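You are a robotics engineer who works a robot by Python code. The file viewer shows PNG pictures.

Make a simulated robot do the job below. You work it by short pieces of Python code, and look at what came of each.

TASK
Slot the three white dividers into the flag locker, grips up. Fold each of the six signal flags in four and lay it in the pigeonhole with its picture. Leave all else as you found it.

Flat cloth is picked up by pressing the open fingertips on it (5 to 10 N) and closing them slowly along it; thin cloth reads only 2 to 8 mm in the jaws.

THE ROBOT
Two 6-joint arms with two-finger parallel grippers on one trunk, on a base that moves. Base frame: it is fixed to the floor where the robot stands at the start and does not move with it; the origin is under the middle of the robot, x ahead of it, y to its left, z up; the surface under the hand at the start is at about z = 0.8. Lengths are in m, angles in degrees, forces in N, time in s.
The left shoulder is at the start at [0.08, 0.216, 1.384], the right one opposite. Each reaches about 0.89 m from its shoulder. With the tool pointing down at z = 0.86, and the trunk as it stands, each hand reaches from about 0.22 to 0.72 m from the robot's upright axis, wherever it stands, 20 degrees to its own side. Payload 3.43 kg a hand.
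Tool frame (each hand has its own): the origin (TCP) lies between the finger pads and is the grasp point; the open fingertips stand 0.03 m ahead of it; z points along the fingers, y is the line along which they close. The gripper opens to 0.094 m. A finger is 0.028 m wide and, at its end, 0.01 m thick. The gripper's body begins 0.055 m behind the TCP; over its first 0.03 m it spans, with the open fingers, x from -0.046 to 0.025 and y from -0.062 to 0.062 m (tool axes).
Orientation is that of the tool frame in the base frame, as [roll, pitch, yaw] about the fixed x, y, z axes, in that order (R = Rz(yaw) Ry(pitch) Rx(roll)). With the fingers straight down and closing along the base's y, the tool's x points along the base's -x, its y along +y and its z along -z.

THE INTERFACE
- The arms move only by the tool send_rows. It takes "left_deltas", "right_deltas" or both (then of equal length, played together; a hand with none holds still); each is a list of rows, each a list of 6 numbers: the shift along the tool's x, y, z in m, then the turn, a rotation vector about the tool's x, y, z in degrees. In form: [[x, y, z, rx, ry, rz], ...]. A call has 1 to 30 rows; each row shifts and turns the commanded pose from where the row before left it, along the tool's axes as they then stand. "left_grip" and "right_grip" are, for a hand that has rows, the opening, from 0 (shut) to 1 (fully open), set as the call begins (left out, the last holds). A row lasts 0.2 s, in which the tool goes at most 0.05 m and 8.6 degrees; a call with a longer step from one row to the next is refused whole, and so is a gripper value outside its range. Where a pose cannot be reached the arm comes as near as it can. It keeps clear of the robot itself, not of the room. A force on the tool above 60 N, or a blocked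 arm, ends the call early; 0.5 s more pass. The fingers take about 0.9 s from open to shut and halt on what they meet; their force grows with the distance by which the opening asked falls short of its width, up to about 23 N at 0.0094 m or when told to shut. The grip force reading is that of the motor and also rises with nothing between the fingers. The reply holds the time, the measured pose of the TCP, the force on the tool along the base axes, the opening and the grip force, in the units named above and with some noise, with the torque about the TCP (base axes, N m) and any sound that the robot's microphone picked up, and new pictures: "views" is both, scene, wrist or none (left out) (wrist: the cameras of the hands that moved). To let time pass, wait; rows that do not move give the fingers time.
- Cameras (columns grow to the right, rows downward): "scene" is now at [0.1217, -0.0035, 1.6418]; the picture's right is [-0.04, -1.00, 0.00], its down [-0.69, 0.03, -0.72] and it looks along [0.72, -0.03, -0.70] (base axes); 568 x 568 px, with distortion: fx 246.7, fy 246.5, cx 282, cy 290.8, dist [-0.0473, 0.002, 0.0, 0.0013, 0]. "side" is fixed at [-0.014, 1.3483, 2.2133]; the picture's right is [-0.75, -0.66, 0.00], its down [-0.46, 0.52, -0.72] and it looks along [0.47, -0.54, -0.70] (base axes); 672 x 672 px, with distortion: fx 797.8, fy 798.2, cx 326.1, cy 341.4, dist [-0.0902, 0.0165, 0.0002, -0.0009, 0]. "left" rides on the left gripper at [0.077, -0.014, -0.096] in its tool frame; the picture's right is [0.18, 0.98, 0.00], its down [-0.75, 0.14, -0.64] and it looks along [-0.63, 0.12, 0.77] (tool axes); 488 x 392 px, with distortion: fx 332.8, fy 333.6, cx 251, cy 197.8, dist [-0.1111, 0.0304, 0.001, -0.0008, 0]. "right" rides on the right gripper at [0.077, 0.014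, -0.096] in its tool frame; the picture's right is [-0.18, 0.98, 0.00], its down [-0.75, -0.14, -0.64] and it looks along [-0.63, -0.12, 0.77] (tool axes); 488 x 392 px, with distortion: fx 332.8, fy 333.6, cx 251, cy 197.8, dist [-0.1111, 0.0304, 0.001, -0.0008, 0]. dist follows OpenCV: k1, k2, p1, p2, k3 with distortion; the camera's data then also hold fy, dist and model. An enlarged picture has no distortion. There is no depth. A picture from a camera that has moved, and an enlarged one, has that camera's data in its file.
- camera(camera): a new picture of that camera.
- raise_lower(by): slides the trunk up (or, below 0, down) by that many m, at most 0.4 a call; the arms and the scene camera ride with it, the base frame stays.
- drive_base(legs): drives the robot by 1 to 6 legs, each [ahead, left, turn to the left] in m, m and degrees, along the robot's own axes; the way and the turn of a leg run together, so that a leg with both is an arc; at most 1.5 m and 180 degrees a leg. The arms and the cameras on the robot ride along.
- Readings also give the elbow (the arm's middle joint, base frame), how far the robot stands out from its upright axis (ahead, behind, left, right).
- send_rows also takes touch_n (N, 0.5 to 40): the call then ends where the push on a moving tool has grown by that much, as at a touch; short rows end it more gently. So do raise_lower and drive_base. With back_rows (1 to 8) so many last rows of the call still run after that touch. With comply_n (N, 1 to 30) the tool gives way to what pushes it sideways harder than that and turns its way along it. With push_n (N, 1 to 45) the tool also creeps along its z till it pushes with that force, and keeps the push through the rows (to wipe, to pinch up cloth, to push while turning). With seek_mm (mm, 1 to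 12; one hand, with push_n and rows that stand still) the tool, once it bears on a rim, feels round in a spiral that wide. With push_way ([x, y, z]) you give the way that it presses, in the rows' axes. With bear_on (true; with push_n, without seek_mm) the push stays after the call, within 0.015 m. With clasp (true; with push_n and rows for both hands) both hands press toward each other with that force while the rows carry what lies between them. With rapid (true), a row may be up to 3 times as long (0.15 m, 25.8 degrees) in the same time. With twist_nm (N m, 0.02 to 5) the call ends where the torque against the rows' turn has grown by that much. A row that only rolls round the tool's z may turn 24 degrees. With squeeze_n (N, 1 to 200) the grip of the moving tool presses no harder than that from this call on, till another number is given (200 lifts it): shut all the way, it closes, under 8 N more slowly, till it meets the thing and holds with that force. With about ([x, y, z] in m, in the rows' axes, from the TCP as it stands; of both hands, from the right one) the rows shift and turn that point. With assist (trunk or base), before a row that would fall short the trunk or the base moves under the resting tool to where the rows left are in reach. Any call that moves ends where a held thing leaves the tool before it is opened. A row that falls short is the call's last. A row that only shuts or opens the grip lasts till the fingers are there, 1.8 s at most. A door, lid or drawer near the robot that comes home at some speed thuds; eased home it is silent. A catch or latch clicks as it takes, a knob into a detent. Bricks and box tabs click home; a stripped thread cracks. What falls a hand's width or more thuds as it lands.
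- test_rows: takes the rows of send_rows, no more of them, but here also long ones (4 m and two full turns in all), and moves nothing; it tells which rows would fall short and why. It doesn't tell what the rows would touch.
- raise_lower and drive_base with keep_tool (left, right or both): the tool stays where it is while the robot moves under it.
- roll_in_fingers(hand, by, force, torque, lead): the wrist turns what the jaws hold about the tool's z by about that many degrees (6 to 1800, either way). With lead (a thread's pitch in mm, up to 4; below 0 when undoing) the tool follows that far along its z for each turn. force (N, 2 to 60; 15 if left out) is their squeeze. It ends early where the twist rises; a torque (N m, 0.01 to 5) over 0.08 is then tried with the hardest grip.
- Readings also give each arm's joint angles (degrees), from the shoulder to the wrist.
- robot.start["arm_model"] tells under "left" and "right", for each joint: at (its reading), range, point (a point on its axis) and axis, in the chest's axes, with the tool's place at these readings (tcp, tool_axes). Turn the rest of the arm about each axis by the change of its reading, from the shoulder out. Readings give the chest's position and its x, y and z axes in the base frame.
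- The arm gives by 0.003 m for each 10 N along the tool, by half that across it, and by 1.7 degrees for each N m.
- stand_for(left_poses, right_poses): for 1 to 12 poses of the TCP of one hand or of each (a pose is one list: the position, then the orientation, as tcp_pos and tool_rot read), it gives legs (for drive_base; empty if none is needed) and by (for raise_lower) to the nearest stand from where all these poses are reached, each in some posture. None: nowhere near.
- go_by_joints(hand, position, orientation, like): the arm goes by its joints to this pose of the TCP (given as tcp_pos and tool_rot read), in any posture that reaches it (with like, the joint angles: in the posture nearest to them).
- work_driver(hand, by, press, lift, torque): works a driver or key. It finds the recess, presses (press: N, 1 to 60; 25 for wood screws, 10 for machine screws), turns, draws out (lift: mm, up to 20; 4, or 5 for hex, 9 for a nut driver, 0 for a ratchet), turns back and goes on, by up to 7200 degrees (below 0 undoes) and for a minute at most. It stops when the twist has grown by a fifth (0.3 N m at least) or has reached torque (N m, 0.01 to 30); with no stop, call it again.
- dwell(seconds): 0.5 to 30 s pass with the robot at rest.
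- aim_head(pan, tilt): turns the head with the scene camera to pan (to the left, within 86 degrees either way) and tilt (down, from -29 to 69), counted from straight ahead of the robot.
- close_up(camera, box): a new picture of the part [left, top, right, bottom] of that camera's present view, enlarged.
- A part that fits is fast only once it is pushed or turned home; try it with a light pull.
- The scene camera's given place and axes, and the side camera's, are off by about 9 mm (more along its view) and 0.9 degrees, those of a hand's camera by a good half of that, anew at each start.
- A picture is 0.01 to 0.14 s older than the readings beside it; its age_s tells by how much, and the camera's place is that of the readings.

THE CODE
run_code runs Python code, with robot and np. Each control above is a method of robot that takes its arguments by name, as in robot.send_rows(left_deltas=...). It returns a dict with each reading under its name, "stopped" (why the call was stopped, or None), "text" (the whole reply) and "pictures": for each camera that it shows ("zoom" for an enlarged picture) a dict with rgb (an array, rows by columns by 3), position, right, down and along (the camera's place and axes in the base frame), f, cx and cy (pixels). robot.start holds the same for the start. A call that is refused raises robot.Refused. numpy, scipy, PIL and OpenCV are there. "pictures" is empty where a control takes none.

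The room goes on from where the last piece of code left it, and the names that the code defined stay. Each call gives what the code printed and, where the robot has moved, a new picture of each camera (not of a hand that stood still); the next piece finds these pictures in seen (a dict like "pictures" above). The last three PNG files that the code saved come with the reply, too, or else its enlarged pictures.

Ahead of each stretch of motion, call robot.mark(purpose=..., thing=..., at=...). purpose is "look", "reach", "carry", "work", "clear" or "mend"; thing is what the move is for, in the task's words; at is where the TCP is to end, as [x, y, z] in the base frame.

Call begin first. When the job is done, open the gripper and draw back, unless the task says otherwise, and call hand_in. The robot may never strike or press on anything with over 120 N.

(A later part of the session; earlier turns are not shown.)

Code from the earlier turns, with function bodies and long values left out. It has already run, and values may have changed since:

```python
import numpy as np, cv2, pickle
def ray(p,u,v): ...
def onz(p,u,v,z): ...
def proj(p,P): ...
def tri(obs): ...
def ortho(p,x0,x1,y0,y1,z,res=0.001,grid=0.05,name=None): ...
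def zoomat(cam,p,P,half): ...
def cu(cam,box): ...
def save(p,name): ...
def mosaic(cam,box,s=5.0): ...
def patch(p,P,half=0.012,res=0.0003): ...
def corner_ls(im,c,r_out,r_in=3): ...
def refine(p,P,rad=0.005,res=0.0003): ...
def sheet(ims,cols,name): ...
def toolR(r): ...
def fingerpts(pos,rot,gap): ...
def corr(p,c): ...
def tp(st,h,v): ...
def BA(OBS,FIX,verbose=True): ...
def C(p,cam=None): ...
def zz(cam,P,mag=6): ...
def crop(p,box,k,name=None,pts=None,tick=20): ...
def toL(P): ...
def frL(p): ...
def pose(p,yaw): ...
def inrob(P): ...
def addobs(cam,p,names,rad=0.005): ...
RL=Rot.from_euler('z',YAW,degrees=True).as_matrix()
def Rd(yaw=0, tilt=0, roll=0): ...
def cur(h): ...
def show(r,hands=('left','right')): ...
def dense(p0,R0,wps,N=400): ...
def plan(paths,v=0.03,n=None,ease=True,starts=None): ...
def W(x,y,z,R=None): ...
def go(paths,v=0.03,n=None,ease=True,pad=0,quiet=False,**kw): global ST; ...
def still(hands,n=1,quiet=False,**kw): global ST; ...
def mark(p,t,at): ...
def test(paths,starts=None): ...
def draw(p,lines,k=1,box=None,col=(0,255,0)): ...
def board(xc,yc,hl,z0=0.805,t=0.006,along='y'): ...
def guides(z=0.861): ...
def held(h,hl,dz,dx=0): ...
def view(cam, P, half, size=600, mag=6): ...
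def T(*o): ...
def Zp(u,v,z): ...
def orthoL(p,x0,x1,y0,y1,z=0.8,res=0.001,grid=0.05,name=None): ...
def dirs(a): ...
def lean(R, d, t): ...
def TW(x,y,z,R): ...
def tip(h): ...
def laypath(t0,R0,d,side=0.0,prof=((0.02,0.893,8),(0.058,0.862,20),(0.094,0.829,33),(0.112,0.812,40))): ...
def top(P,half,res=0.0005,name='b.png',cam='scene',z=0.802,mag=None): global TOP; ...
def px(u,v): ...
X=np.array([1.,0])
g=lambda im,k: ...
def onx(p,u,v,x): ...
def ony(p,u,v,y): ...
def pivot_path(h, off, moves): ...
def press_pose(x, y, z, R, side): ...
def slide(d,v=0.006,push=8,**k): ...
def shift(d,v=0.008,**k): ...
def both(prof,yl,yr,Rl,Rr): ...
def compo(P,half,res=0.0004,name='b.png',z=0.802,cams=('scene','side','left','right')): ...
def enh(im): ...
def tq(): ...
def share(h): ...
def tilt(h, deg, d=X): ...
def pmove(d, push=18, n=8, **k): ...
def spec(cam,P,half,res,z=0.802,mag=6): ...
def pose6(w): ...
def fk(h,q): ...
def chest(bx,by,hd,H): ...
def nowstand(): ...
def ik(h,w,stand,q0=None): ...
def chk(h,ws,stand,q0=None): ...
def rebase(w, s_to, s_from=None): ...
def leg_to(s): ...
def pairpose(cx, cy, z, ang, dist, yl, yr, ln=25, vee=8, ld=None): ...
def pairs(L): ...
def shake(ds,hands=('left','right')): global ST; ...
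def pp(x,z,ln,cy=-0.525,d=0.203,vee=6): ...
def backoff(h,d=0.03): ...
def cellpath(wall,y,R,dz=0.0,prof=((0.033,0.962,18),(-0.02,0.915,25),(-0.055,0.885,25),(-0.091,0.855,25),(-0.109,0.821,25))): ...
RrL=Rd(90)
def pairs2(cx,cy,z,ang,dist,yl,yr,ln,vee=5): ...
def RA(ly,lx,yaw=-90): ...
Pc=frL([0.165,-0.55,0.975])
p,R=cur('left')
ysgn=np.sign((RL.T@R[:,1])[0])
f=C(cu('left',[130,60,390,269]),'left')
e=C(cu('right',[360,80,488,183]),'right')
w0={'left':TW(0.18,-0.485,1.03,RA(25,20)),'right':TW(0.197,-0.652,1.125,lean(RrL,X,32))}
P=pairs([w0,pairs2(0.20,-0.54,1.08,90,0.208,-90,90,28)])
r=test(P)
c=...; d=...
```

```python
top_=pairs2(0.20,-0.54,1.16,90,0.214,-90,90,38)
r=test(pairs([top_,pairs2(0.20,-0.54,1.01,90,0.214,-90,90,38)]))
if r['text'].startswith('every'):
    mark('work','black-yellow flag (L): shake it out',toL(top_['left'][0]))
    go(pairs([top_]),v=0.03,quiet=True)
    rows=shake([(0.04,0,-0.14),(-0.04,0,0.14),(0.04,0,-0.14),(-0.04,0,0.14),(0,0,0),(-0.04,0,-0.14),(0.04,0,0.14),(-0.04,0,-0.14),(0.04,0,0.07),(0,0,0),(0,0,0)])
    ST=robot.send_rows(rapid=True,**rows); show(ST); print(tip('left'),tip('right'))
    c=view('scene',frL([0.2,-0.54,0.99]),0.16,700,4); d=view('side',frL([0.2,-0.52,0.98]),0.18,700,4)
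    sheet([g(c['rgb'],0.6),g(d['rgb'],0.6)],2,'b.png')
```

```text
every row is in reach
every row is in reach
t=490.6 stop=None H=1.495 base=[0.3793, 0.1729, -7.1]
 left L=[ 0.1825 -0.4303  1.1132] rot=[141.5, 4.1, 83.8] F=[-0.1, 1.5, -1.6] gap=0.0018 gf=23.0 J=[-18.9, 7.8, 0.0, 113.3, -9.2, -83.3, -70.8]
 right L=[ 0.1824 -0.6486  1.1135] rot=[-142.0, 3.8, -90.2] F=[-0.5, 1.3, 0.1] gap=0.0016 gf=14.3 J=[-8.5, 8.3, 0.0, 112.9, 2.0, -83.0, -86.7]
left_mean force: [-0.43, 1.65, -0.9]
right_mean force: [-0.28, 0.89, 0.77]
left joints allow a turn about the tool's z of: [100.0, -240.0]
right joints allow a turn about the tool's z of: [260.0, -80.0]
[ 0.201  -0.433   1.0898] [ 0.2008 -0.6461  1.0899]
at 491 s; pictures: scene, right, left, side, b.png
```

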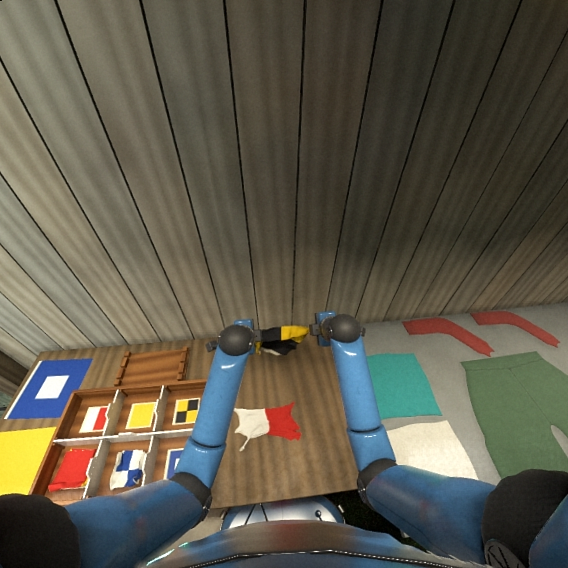

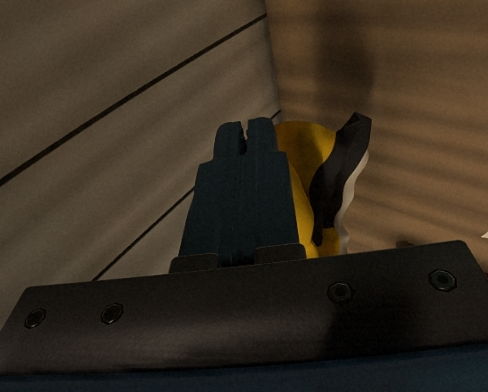

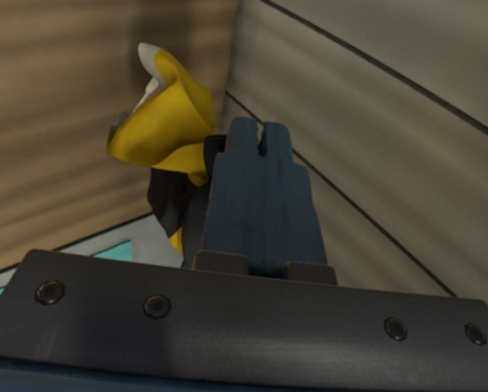

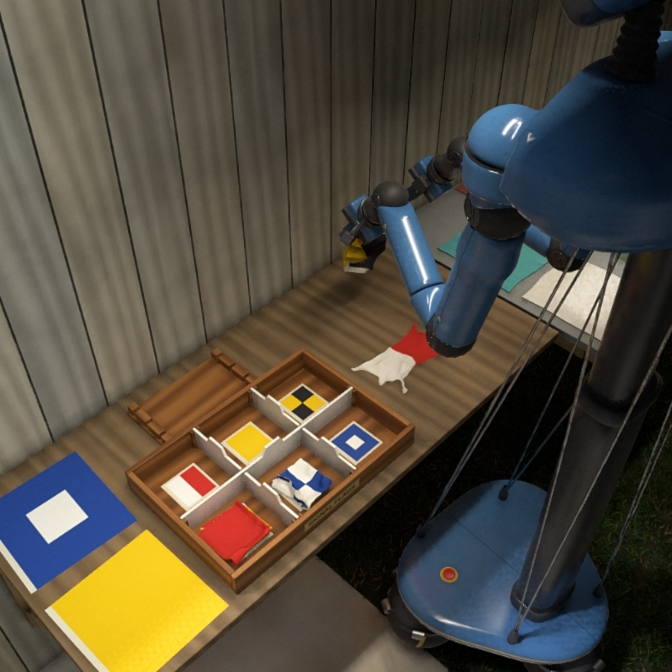

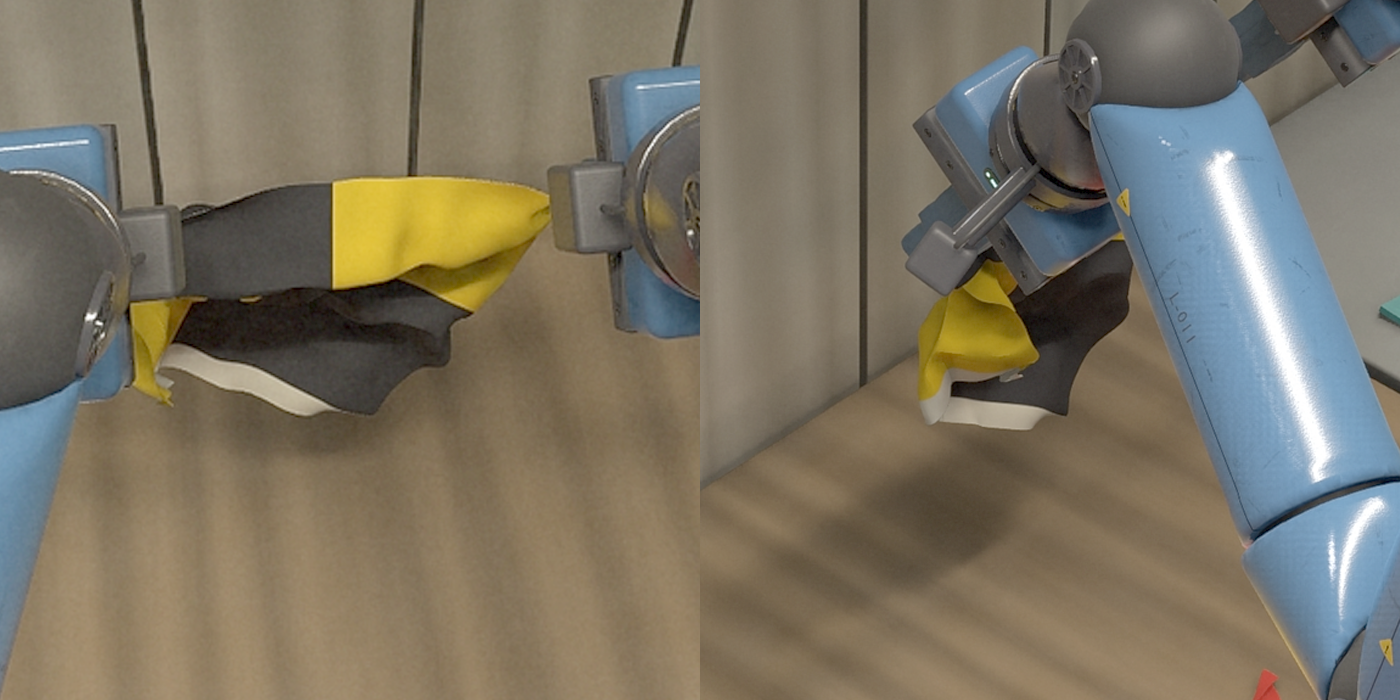

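```python
mark('work','black-yellow flag (L): lay it down to pull the pleats out',[0.28,-0.42,0.85])
ST=robot.raise_lower(by=-0.16); print(nowstand(),tip('left'),tip('right'))
P=pairs([pairs2(0.245,-0.53,0.885,90,0.214,-90,90,28),pairs2(0.28,-0.525,0.845,90,0.214,-90,90,18),pairs2(0.292,-0.525,0.822,90,0.214,-90,90,14)])
r=test(P)
if r['text'].startswith('every'):
    go(P,v=0.018)
    c=view('scene',frL([0.23,-0.52,0.82]),0.15,700,5); d=view('side',frL([0.23,-0.50,0.82]),0.15,700,6)
    sheet([g(c['rgb'],0.6),g(d['rgb'],0.6)],2,'b.png')
```

```text
(np.float64(-0.385634714477562), np.float64(-0.47489093491746664), np.float64(-3.984242480054938), np.float64(1.3350999999999997)) [ 0.2016 -0.4334  0.9302] [ 0.2025 -0.6464  0.9303]
every row is in reach
t=497.1 stop=None H=1.335 base=[0.3794, 0.1729, -7.1]
 left L=[ 0.2827 -0.415   0.8512] rot=[165.7, 4.5, 85.6] F=[0.5, 2.4, -1.0] gap=0.0018 gf=22.9 J=[-10.2, 31.3, 0.0, 66.1, 1.1, -82.5, -76.5]
 right L=[ 0.2824 -0.6335  0.8514] rot=[-165.6, 4.9, -91.6] F=[1.7, 0.9, -0.3] gap=0.0016 gf=14.3 J=[-8.5, 34.3, 0.0, 61.1, 4.0, -80.7, -86.6]
left joints allow a turn about the tool's z of: [90.0, -240.0]
right joints allow a turn about the tool's z of: [250.0, -80.0]
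at 497 s; pictures: scene, right, left, side, b.png
```

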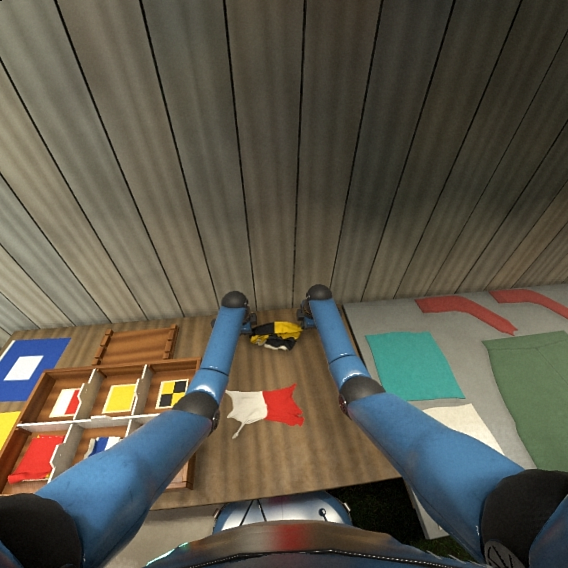

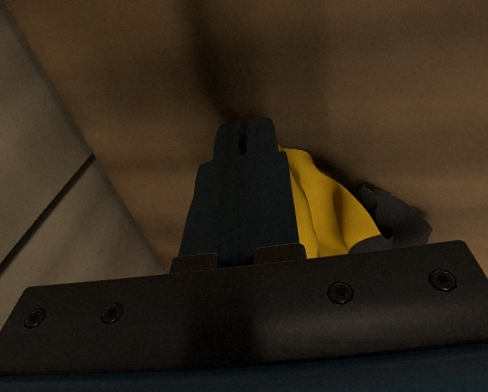

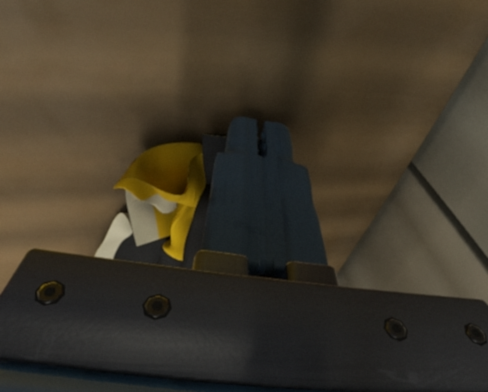

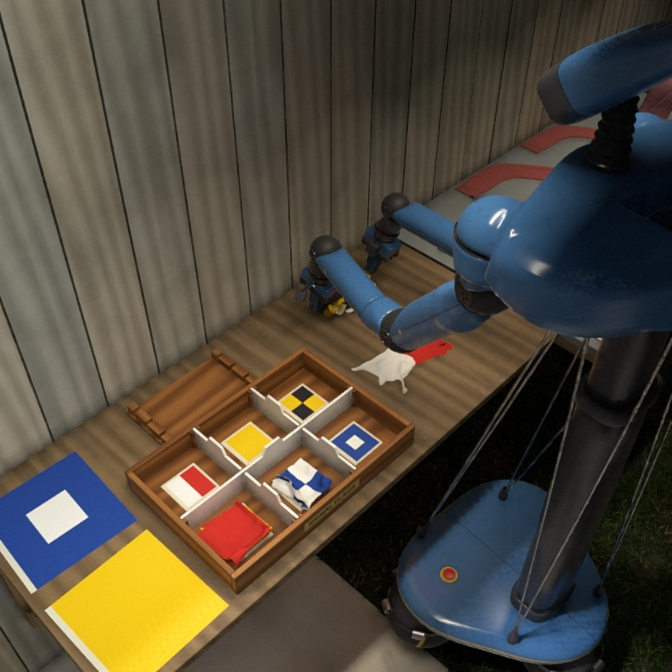

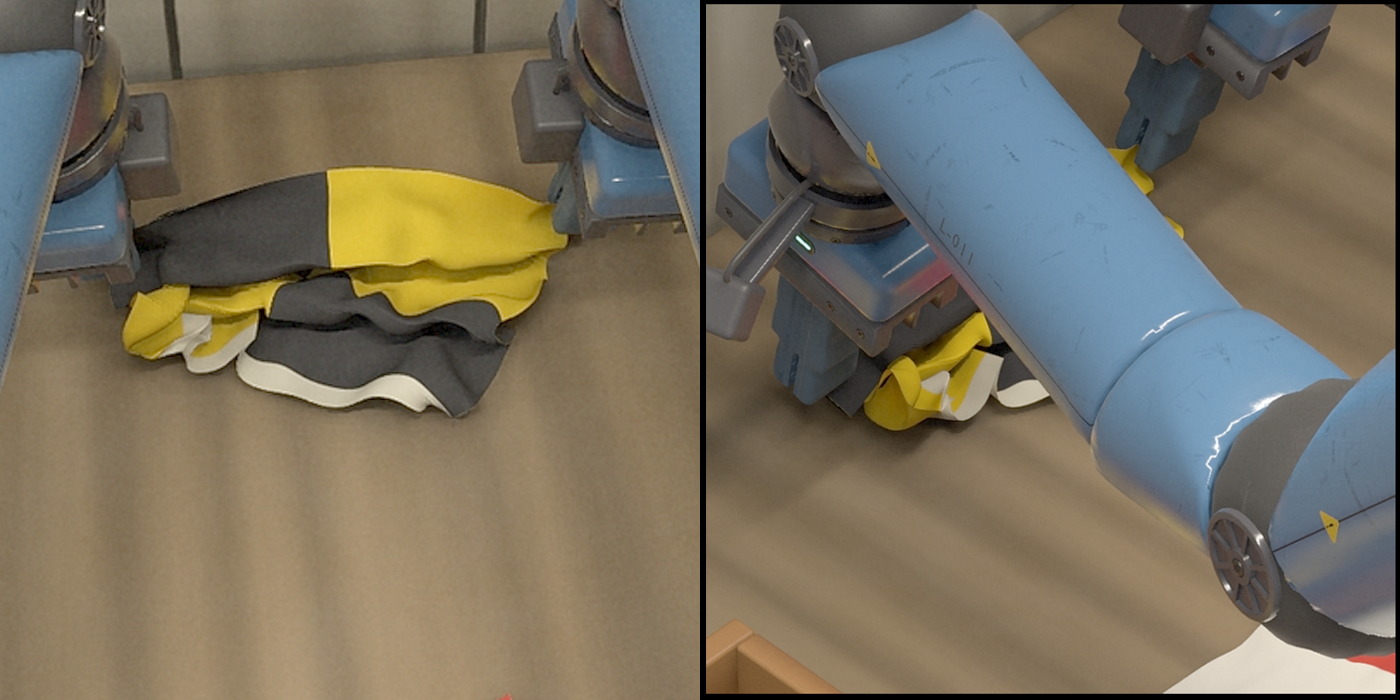

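```python
print(toL(onz(c,460,417,0.803)),toL(onz(c,440,405,0.81)),toL(onz(c,477,400,0.803)))
mark('reach','black-yellow flag (L): black hoist corner, to pull the pleats out',[0.2,-0.575,0.89])
still(['right'],2,quiet=True,right_grip=0.22,squeeze_n=200)
P={'right':[TW(0.29,-0.645,0.86,lean(Rd(90),X,10)),TW(0.245,-0.62,0.885,Rd(75)),TW(0.20,-0.585,0.865,Rd(55))]}
r=test(P)
if r['text'].startswith('every'):
    go(P,v=0.025)
    c=view('scene',frL([0.22,-0.52,0.82]),0.13,700,6); e=C(cu('right',[130,20,390,229]),'right')
    sheet([g(c['rgb'],0.6),cv2.resize(g(e['rgb'],0.55),(871,700))],2,'b.png')
```

```text
[ 0.2025 -0.5642  0.803 ] [ 0.205  -0.5558  0.81  ] [ 0.2099 -0.5726  0.803 ]
every row is in reach
t=501.0 stop=None H=1.335 base=[0.3794, 0.1729, -7.1]
 right L=[ 0.2004 -0.5847  0.8956] rot=[179.8, -0.4, -128.3] F=[2.1, -0.2, -0.8] gap=0.0206 gf=0.1 J=[-16.1, 31.2, 0.0, 75.6, -0.1, -107.2, -42.8]
right joints allow a turn about the tool's z of: [210.0, -130.0]
at 501 s; pictures: scene, right, side, b.png
```

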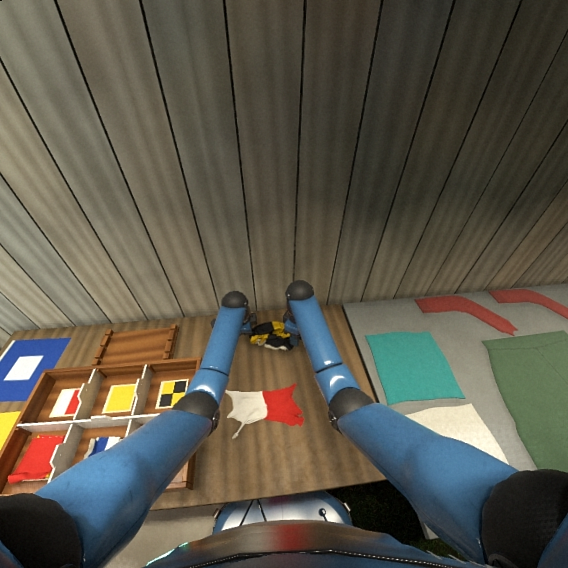

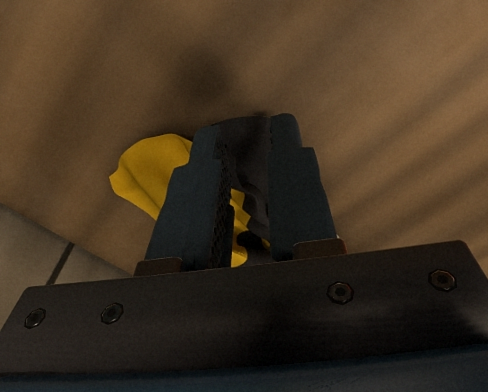

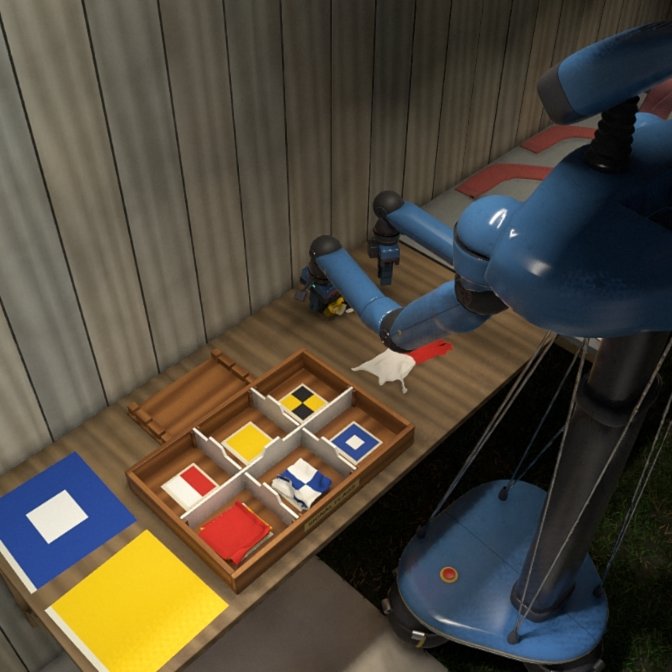

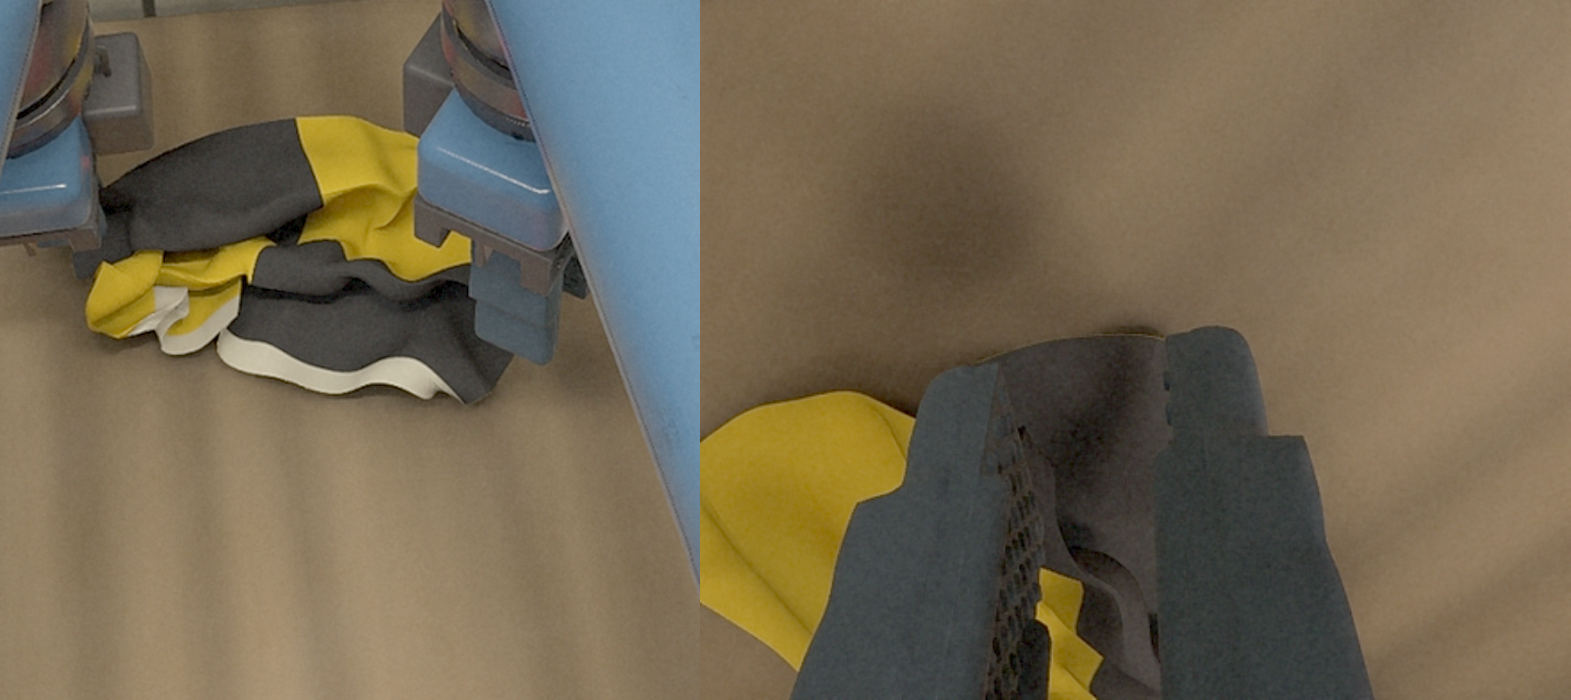

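```python
print([toL(onz(c,u,v,0.804)).round(3) for u,v in [(476,403),(440,388),(505,365)]])
go({'right':[W(0.208,-0.567,0.86,Rd(55)),W(0.210,-0.563,0.834,Rd(55))]},v=0.016,quiet=True,right_grip=0.0)
still(['right'],4,push_n=10)
mark('work','black-yellow flag (L): pull the pleats out',[0.14,-0.62,0.831])
go({'left':[TW(0.33,-0.40,0.818,RA(5,12))]},v=0.012,quiet=True)
slide({'right':(-0.055,-0.045)},v=0.009,push=10)
c=view('scene',frL([0.23,-0.52,0.82]),0.16,700,5); d=view('side',frL([0.23,-0.50,0.82]),0.16,700,6)
sheet([g(c['rgb'],0.6),g(d['rgb'],0.6)],2,'b.png'); print(tip('left'),tip('right'),np.linalg.norm(tip('left')-tip('right')))
```

```text
[array([ 0.202, -0.565,  0.804]), array([ 0.21 , -0.553,  0.804]), array([ 0.217, -0.578,  0.804])]
t=503.8 stop=None H=1.335 base=[0.3794, 0.1729, -7.1]
 right L=[ 0.2103 -0.5631  0.831 ] rot=[179.9, 0.2, -128.3] F=[-2.1, -1.6, 9.1] gap=0.0000 gf=18.0 J=[-17.9, 33.0, 0.0, 60.9, 0.2, -93.8, -40.9]
left_mean force: [0.57, 2.45, -1.11]
right_mean force: [-1.24, -1.25, 6.28]
right joints allow a turn about the tool's z of: [210.0, -130.0]
t=507.6 stop=None H=1.335 base=[0.3794, 0.1729, -7.1]
 right L=[ 0.1589 -0.6061  0.831 ] rot=[-179.7, 0.9, -128.2] F=[5.7, 4.1, 10.6] gap=0.0000 gf=18.0 J=[-14.3, 21.4, 0.0, 79.6, 0.5, -100.2, -44.5]
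right joints allow a turn about the tool's z of: [210.0, -120.0]
[ 0.3295 -0.4002  0.8183] [ 0.1593 -0.6058  0.801 ] 0.26745166945191895
at 508 s; pictures: scene, right, left, side, b.png
```

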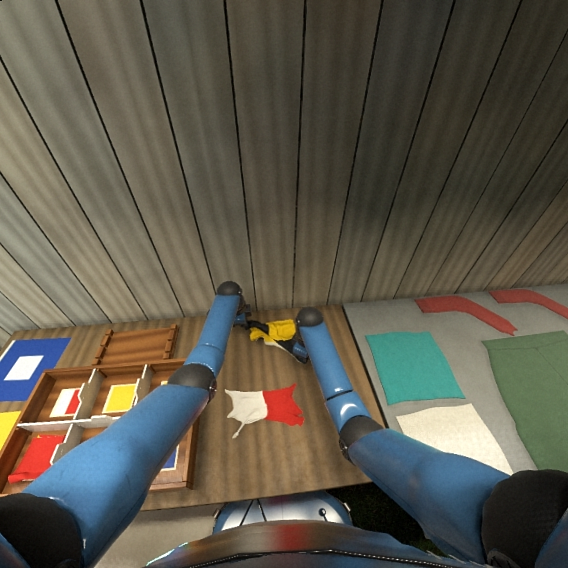

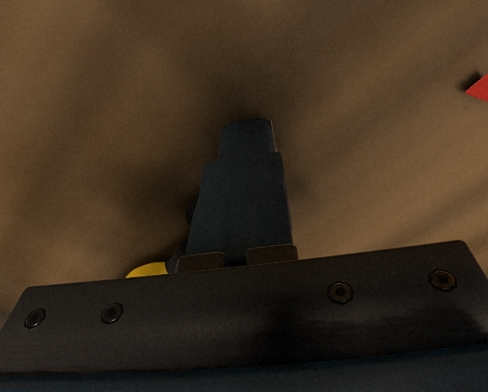

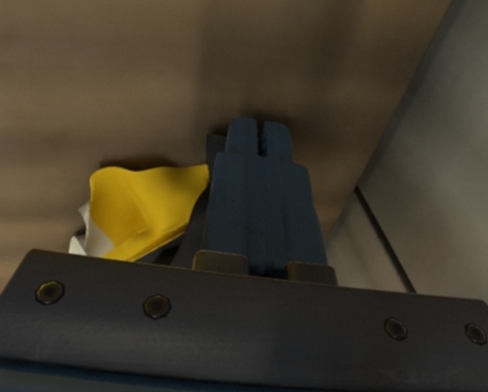

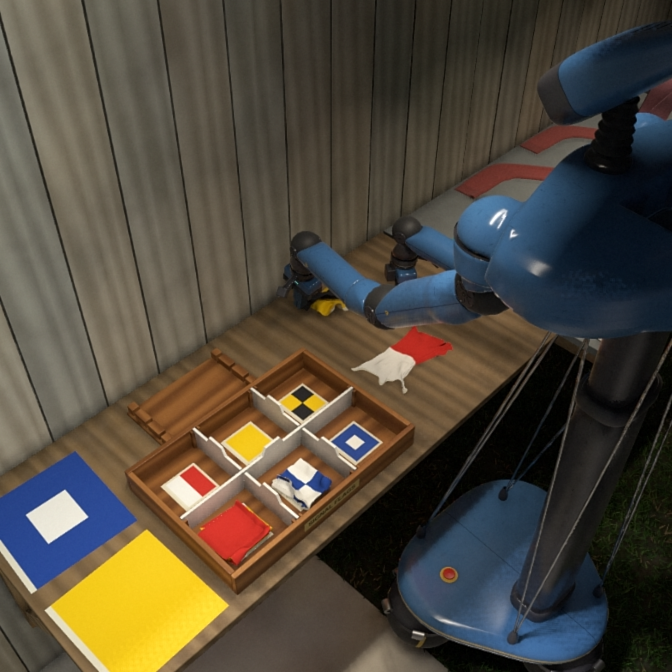

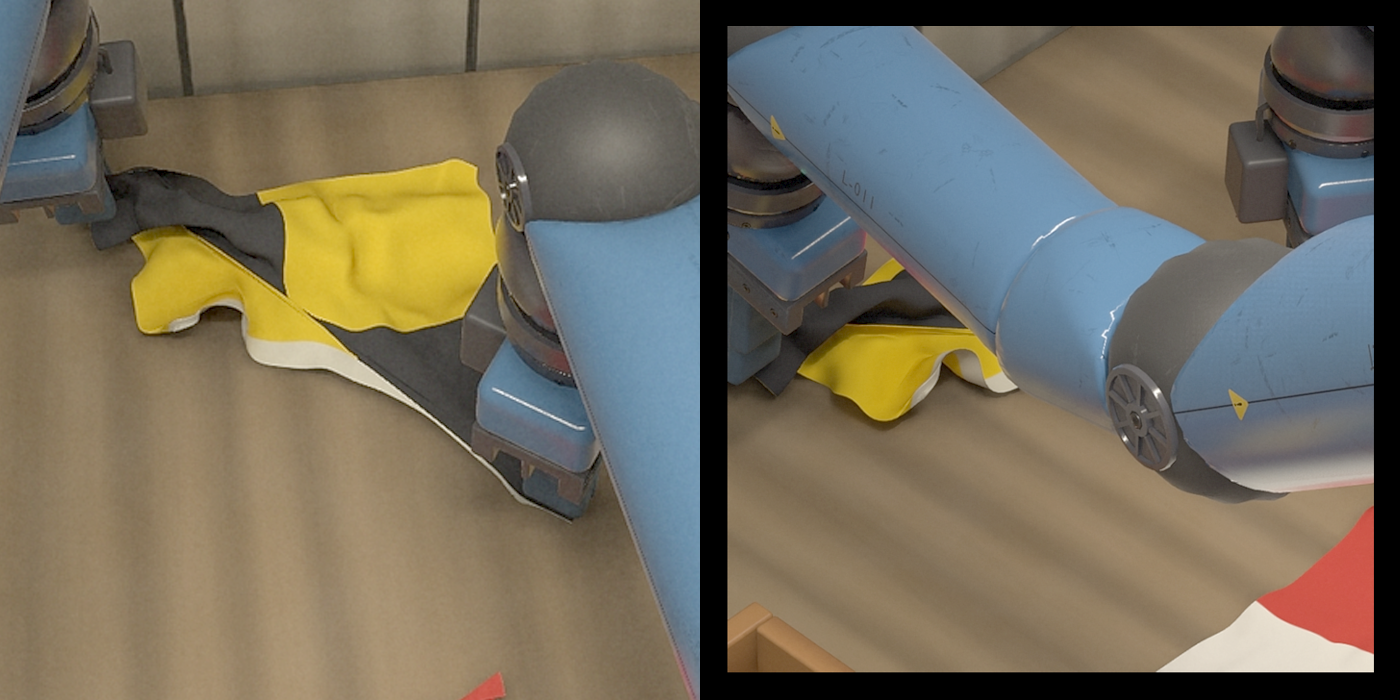

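```python
Pc=frL([0.30,-0.43,0.82])
c=view('scene',Pc,0.05,600); d=view('side',Pc,0.05,600); f=C(cu('left',[110,90,290,235]),'left')
sheet([g(c['rgb'],0.5),g(d['rgb'],0.5),cv2.resize(g(f['rgb'],0.5),(747,600))],3,'b.png')
print(ST['left_ft_force'],ST['left_finger_gap'])
```

```text
[-3.5, 0.5, -0.7] 0.002
at 508 s; pictures: b.png
```

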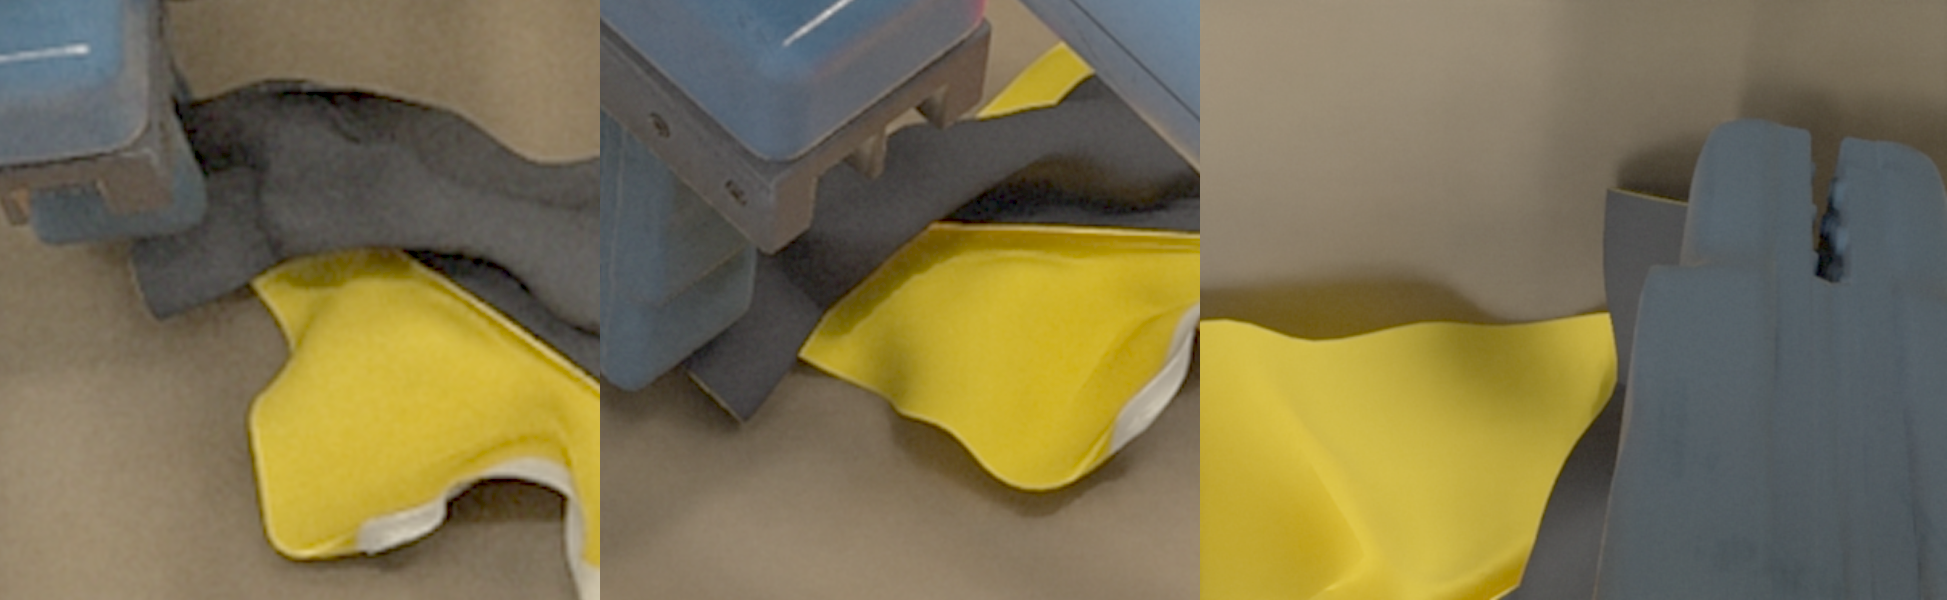

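```python
mark('mend','black-yellow flag (L): pleat caught in the fingers',[0.315,-0.40,0.90])
still(['left'],2,quiet=True,left_grip=0.2)
P={'left':[TW(0.325,-0.39,0.845,RA(5,12)),TW(0.315,-0.385,0.87,RA(0,8))]}
r=test(P)
if r['text'].startswith('every'):
    go(P,v=0.02)
    Pc=frL([0.27,-0.47,0.82])
    c=view('scene',Pc,0.1,700); d=view('side',Pc,0.1,700); f=robot.camera(camera='left')['pictures']['left']
    sheet([g(c['rgb'],0.5),g(d['rgb'],0.5)],2,'b.png')
```

```text
every row is in reach
t=510.9 stop=None H=1.335 base=[0.3794, 0.1729, -7.1]
 left L=[ 0.3109 -0.3849  0.8994] rot=[171.9, 0.4, 86.8] F=[0.5, 0.8, -3.6] gap=0.0190 gf=0.0 J=[-7.7, 41.2, 0.0, 58.2, -1.3, -91.5, -78.5]
left joints allow a turn about the tool's z of: [90.0, -250.0]
at 511 s; pictures: scene, left, side, b.png
```

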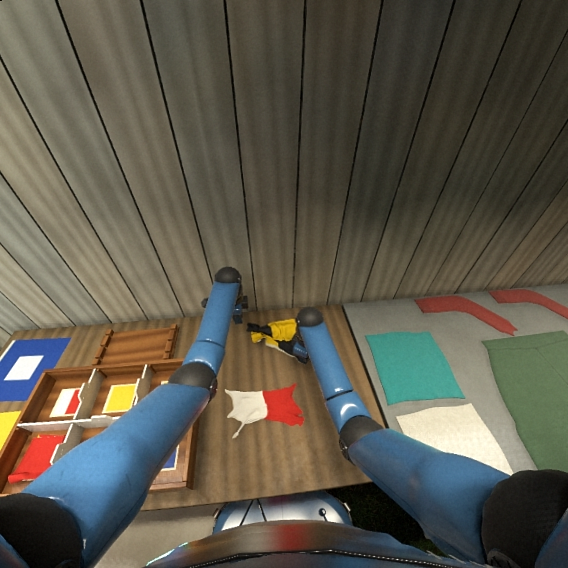

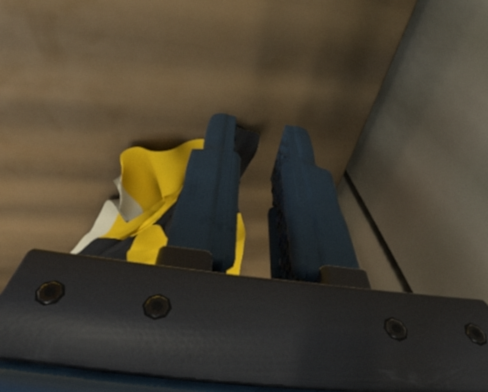

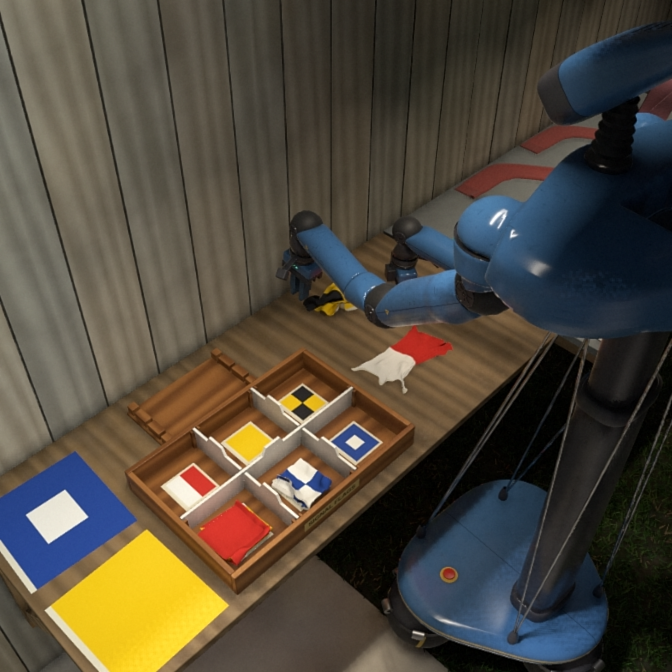

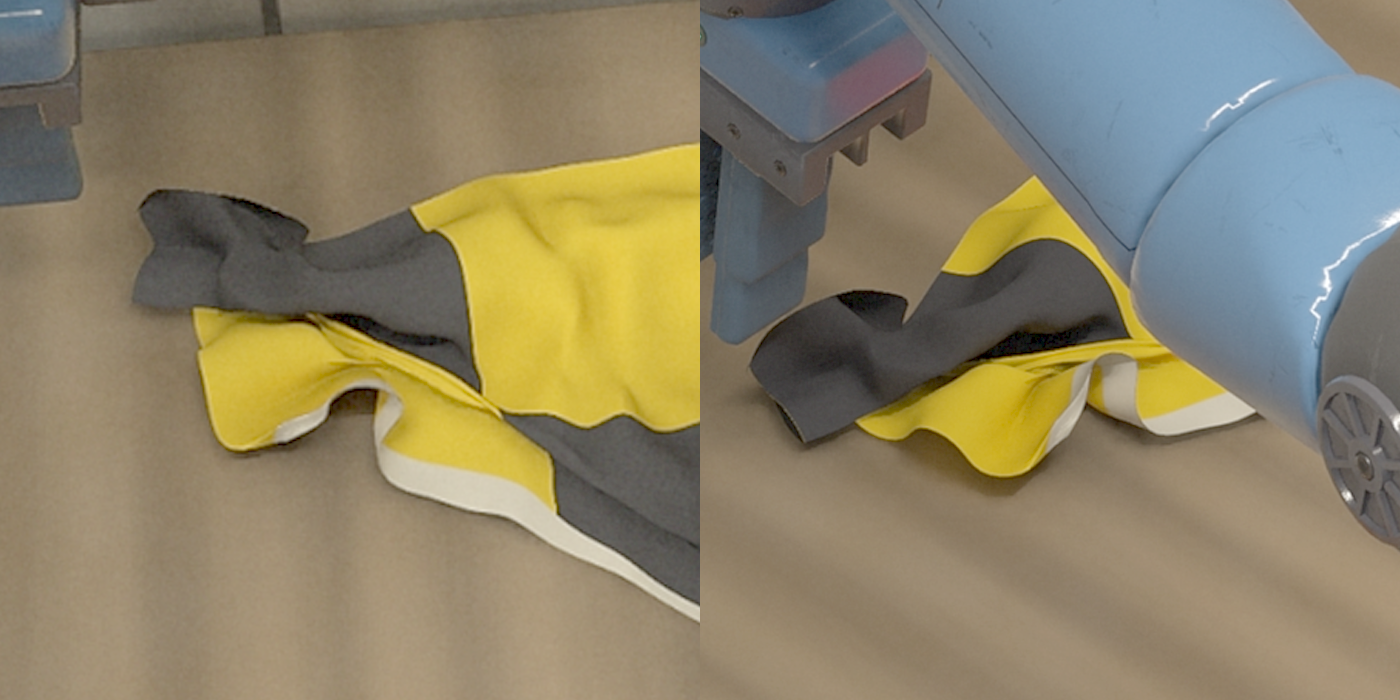

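```python
for o in [[(c,140,207),(d,50,368)],[(c,135,302),(d,104,443)],[(c,307,228),(d,207,298)],[(c,412,210),(d,240,272)],[(c,160,190),(d,70,328)],[(c,215,194),(d,135,293)],[(c,193,309),(d,156,422)],[(c,235,449),(d,310,476)],[(c,278,438),(d,350,440)],[(c,556,513),(d,540,400)]]:
    P_,er=tri(o); print(toL(P_),er)
f=C(cu('left',[180,100,300,196]),'left'); c2=view('scene',frL([0.31,-0.425,0.82]),0.04,600); d2=view('side',frL([0.31,-0.425,0.82]),0.04,600)
sheet([g(c2['rgb'],0.45),g(d2['rgb'],0.45),cv2.resize(g(f['rgb'],0.45),(747,600))],3,'b.png')
```

```text
[ 0.3325 -0.4104  0.8129] [0.0007, 0.0007]
[ 0.3072 -0.4074  0.8013] [0.0001, 0.0001]
[ 0.3172 -0.4598  0.8171] [0.0004, 0.0004]
[ 0.3355 -0.4914  0.7969] [0.0002, 0.0002]
[ 0.3303 -0.4173  0.8243] [0.0001, 0.0001]
[ 0.3205 -0.434   0.8329] [0.0003, 0.0003]
[ 0.3031 -0.4244  0.8009] [0.0, 0.0]
[ 0.2514 -0.4353  0.805 ] [0.0007, 0.0007]
[ 0.2482 -0.4479  0.8128] [0.0005, 0.0005]
[ 0.2408 -0.5246  0.7799] [0.0049, 0.0049]
at 511 s; pictures: b.png
```

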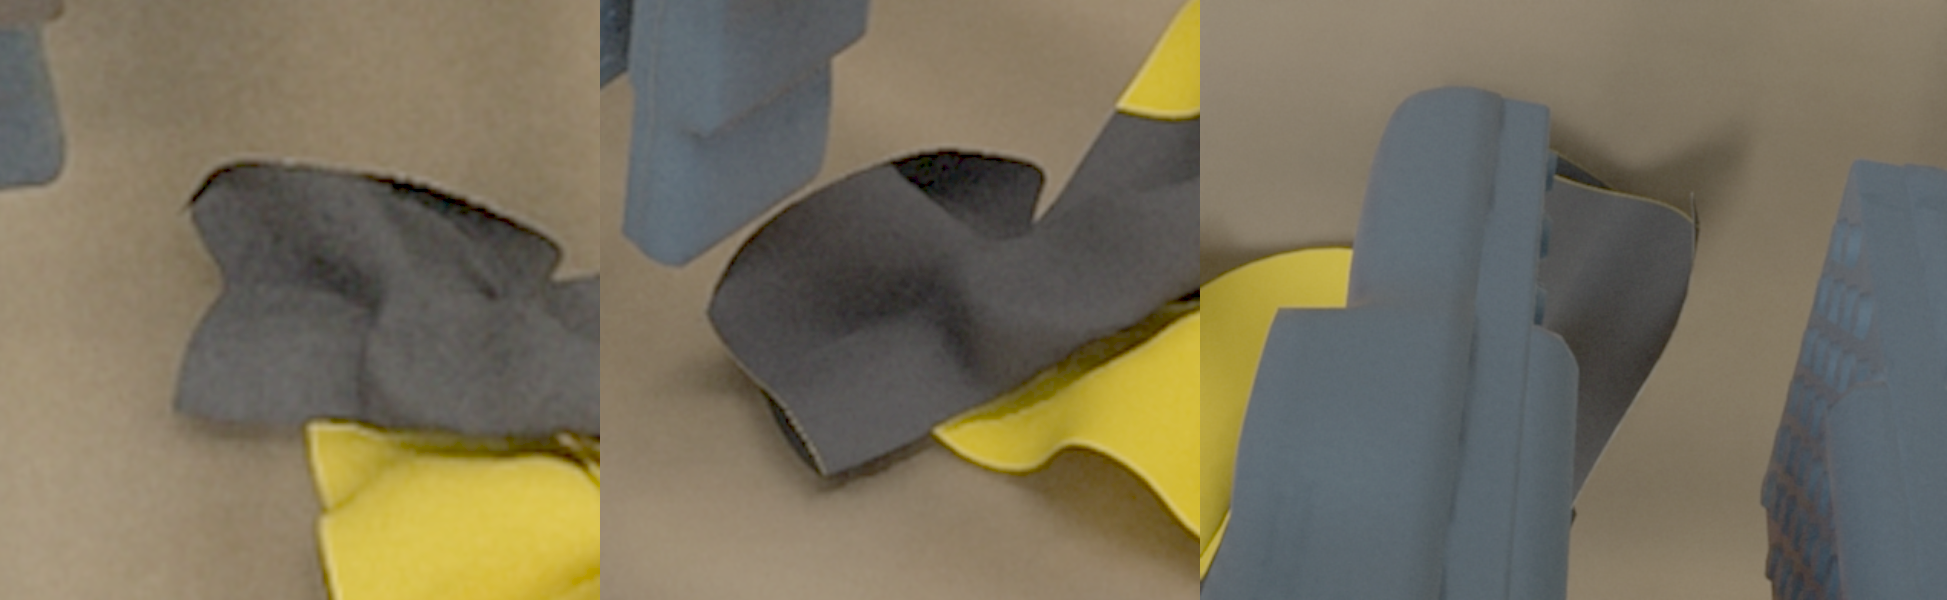

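```python
Rk=lean(Rd(-108),X,6)
P={'left':[TW(0.32,-0.42,0.858,Rk),TW(0.3215,-0.433,0.84,Rk),TW(0.3215,-0.433,0.8195,Rk)]}
r=test(P)
if r['text'].startswith('every'):
    mark('mend','black-yellow flag (L): take the fly hem alone',toL(P['left'][-1][0]))
    go(P,v=0.015,quiet=True,left_grip=0.3)
    f0=cu('left',[150,60,370,236])
    still(['left'],4,left_grip=0)
    if ST['left_finger_gap']>0.001:
        go({'left':[TW(0.342,-0.41,0.825,lean(Rd(-100),X,12))]},v=0.008)
    Pc=frL([0.28,-0.46,0.82])
    c=view('scene',Pc,0.1,600); d=view('side',Pc,0.1,600)
    sheet([cv2.resize(g(f0['rgb'],0.5),(600,600)),g(c['rgb'],0.5),g(d['rgb'],0.5)],3,'b.png')
```

```text
every row is in reach
t=515.3 stop=None H=1.335 base=[0.3794, 0.1729, -7.1]
 left L=[ 0.3182 -0.4327  0.8493] rot=[174.4, -2.1, 68.9] F=[0.9, 1.8, -2.2] gap=0.0018 gf=22.9 J=[-12.0, 50.2, 0.0, 32.1, -2.0, -76.8, -91.7]
left_mean force: [0.79, 1.69, -1.81]
right_mean force: [3.71, 2.05, 11.24]
left joints allow a turn about the tool's z of: [80.0, -260.0]
t=517.4 stop=None H=1.335 base=[0.3794, 0.1729, -7.1]
 left L=[ 0.3359 -0.4104  0.854 ] rot=[168.2, -2.2, 77.2] F=[-0.5, 0.2, -1.8] gap=0.0018 gf=22.7 J=[-10.0, 46.5, 0.0, 39.7, -3.1, -74.6, -85.4]
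left joints allow a turn about the tool's z of: [80.0, -250.0]
at 517 s; pictures: scene, left, side, b.png
```

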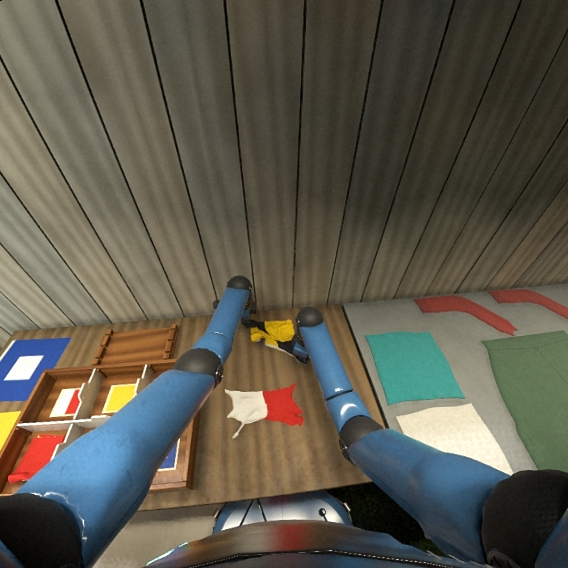

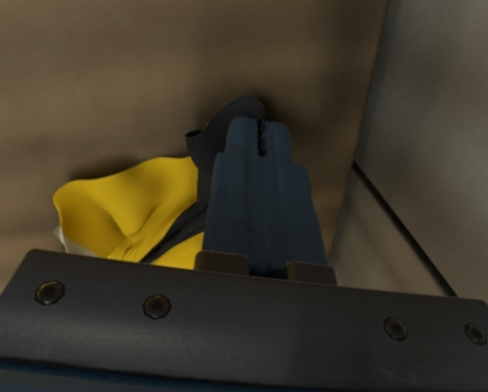

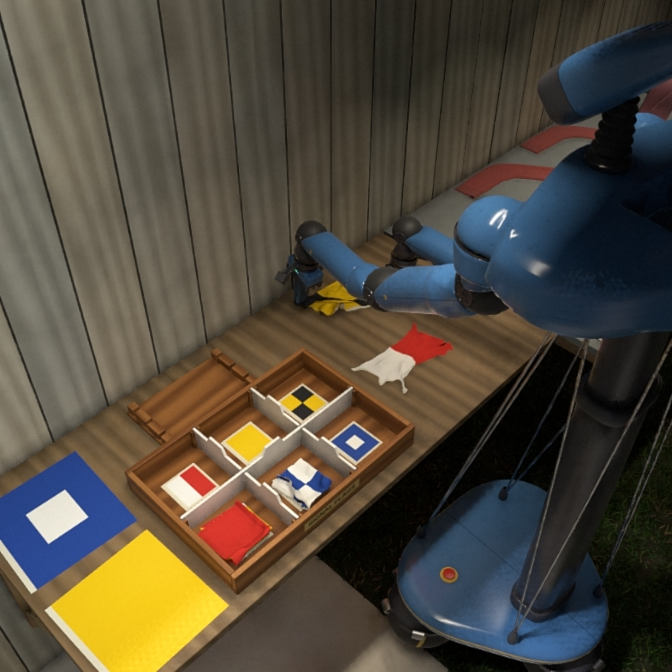

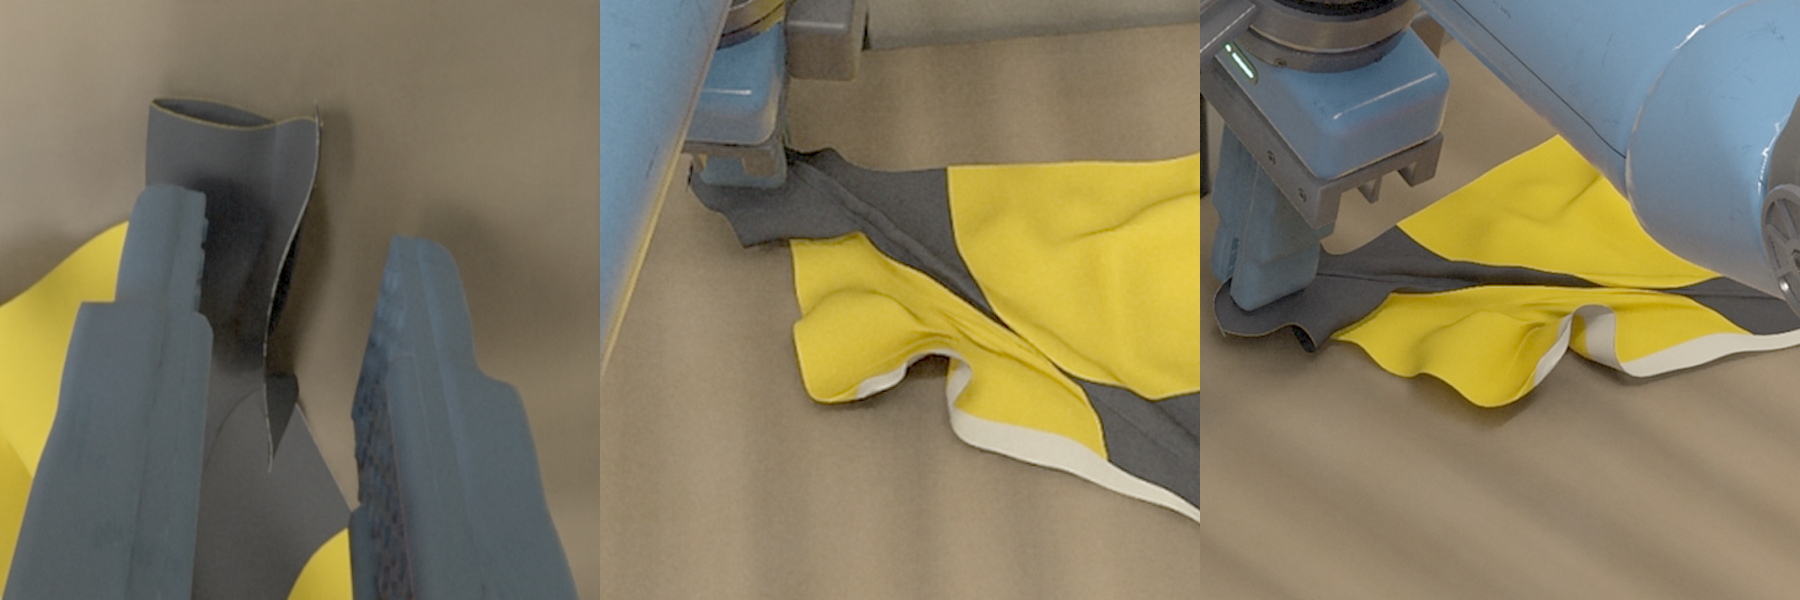

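```python
mark('work','black-yellow flag (L): lift it to get at the tucked corner',[0.2,-0.44,1.1])
P={'right':[W(0.158,-0.607,0.86,None),TW(0.16,-0.66,0.87,lean(Rd(70),X,10)),TW(0.16,-0.70,0.90,lean(Rd(85),X,18))],
   'left':[TW(0.335,-0.414,0.835,lean(Rd(-100),X,12)),TW(0.29,-0.435,0.90,lean(Rd(-65),X,16)),TW(0.23,-0.44,0.945,lean(Rd(-15),X,20))]}
r=test(P)
if r['text'].startswith('every'):
    go(P,v=0.022,right_grip=0.35,quiet=True)
    ST=robot.raise_lower(by=0.13); show(ST); print(tip('left'),tip('right'))
    Pc=frL([0.22,-0.47,0.98])
    c=view('scene',Pc,0.14,700,4); d=view('side',Pc,0.14,700,6)
    sheet([g(c['rgb'],0.55),g(d['rgb'],0.55)],2,'b.png')
```

```text
every row is in reach
t=525.5 stop=None H=1.464 base=[0.3794, 0.1729, -7.1]
 left L=[ 0.2206 -0.4398  1.1031] rot=[174.7, 19.0, 160.9] F=[0.1, 2.2, -1.6] gap=0.0018 gf=23.2 J=[-17.5, 25.5, 0.0, 97.8, -7.3, -104.7, 3.4]
 right L=[ 0.1496 -0.7011  1.0521] rot=[-162.5, 1.3, -97.9] F=[1.6, 0.2, -0.7] gap=0.0330 gf=0.1 J=[-3.3, 12.7, 0.0, 107.7, 0.0, -102.8, -85.7]
[ 0.2307 -0.4398  1.0749] [ 0.1586 -0.7012  1.0235]
at 526 s; pictures: scene, right, left, side, b.png
```

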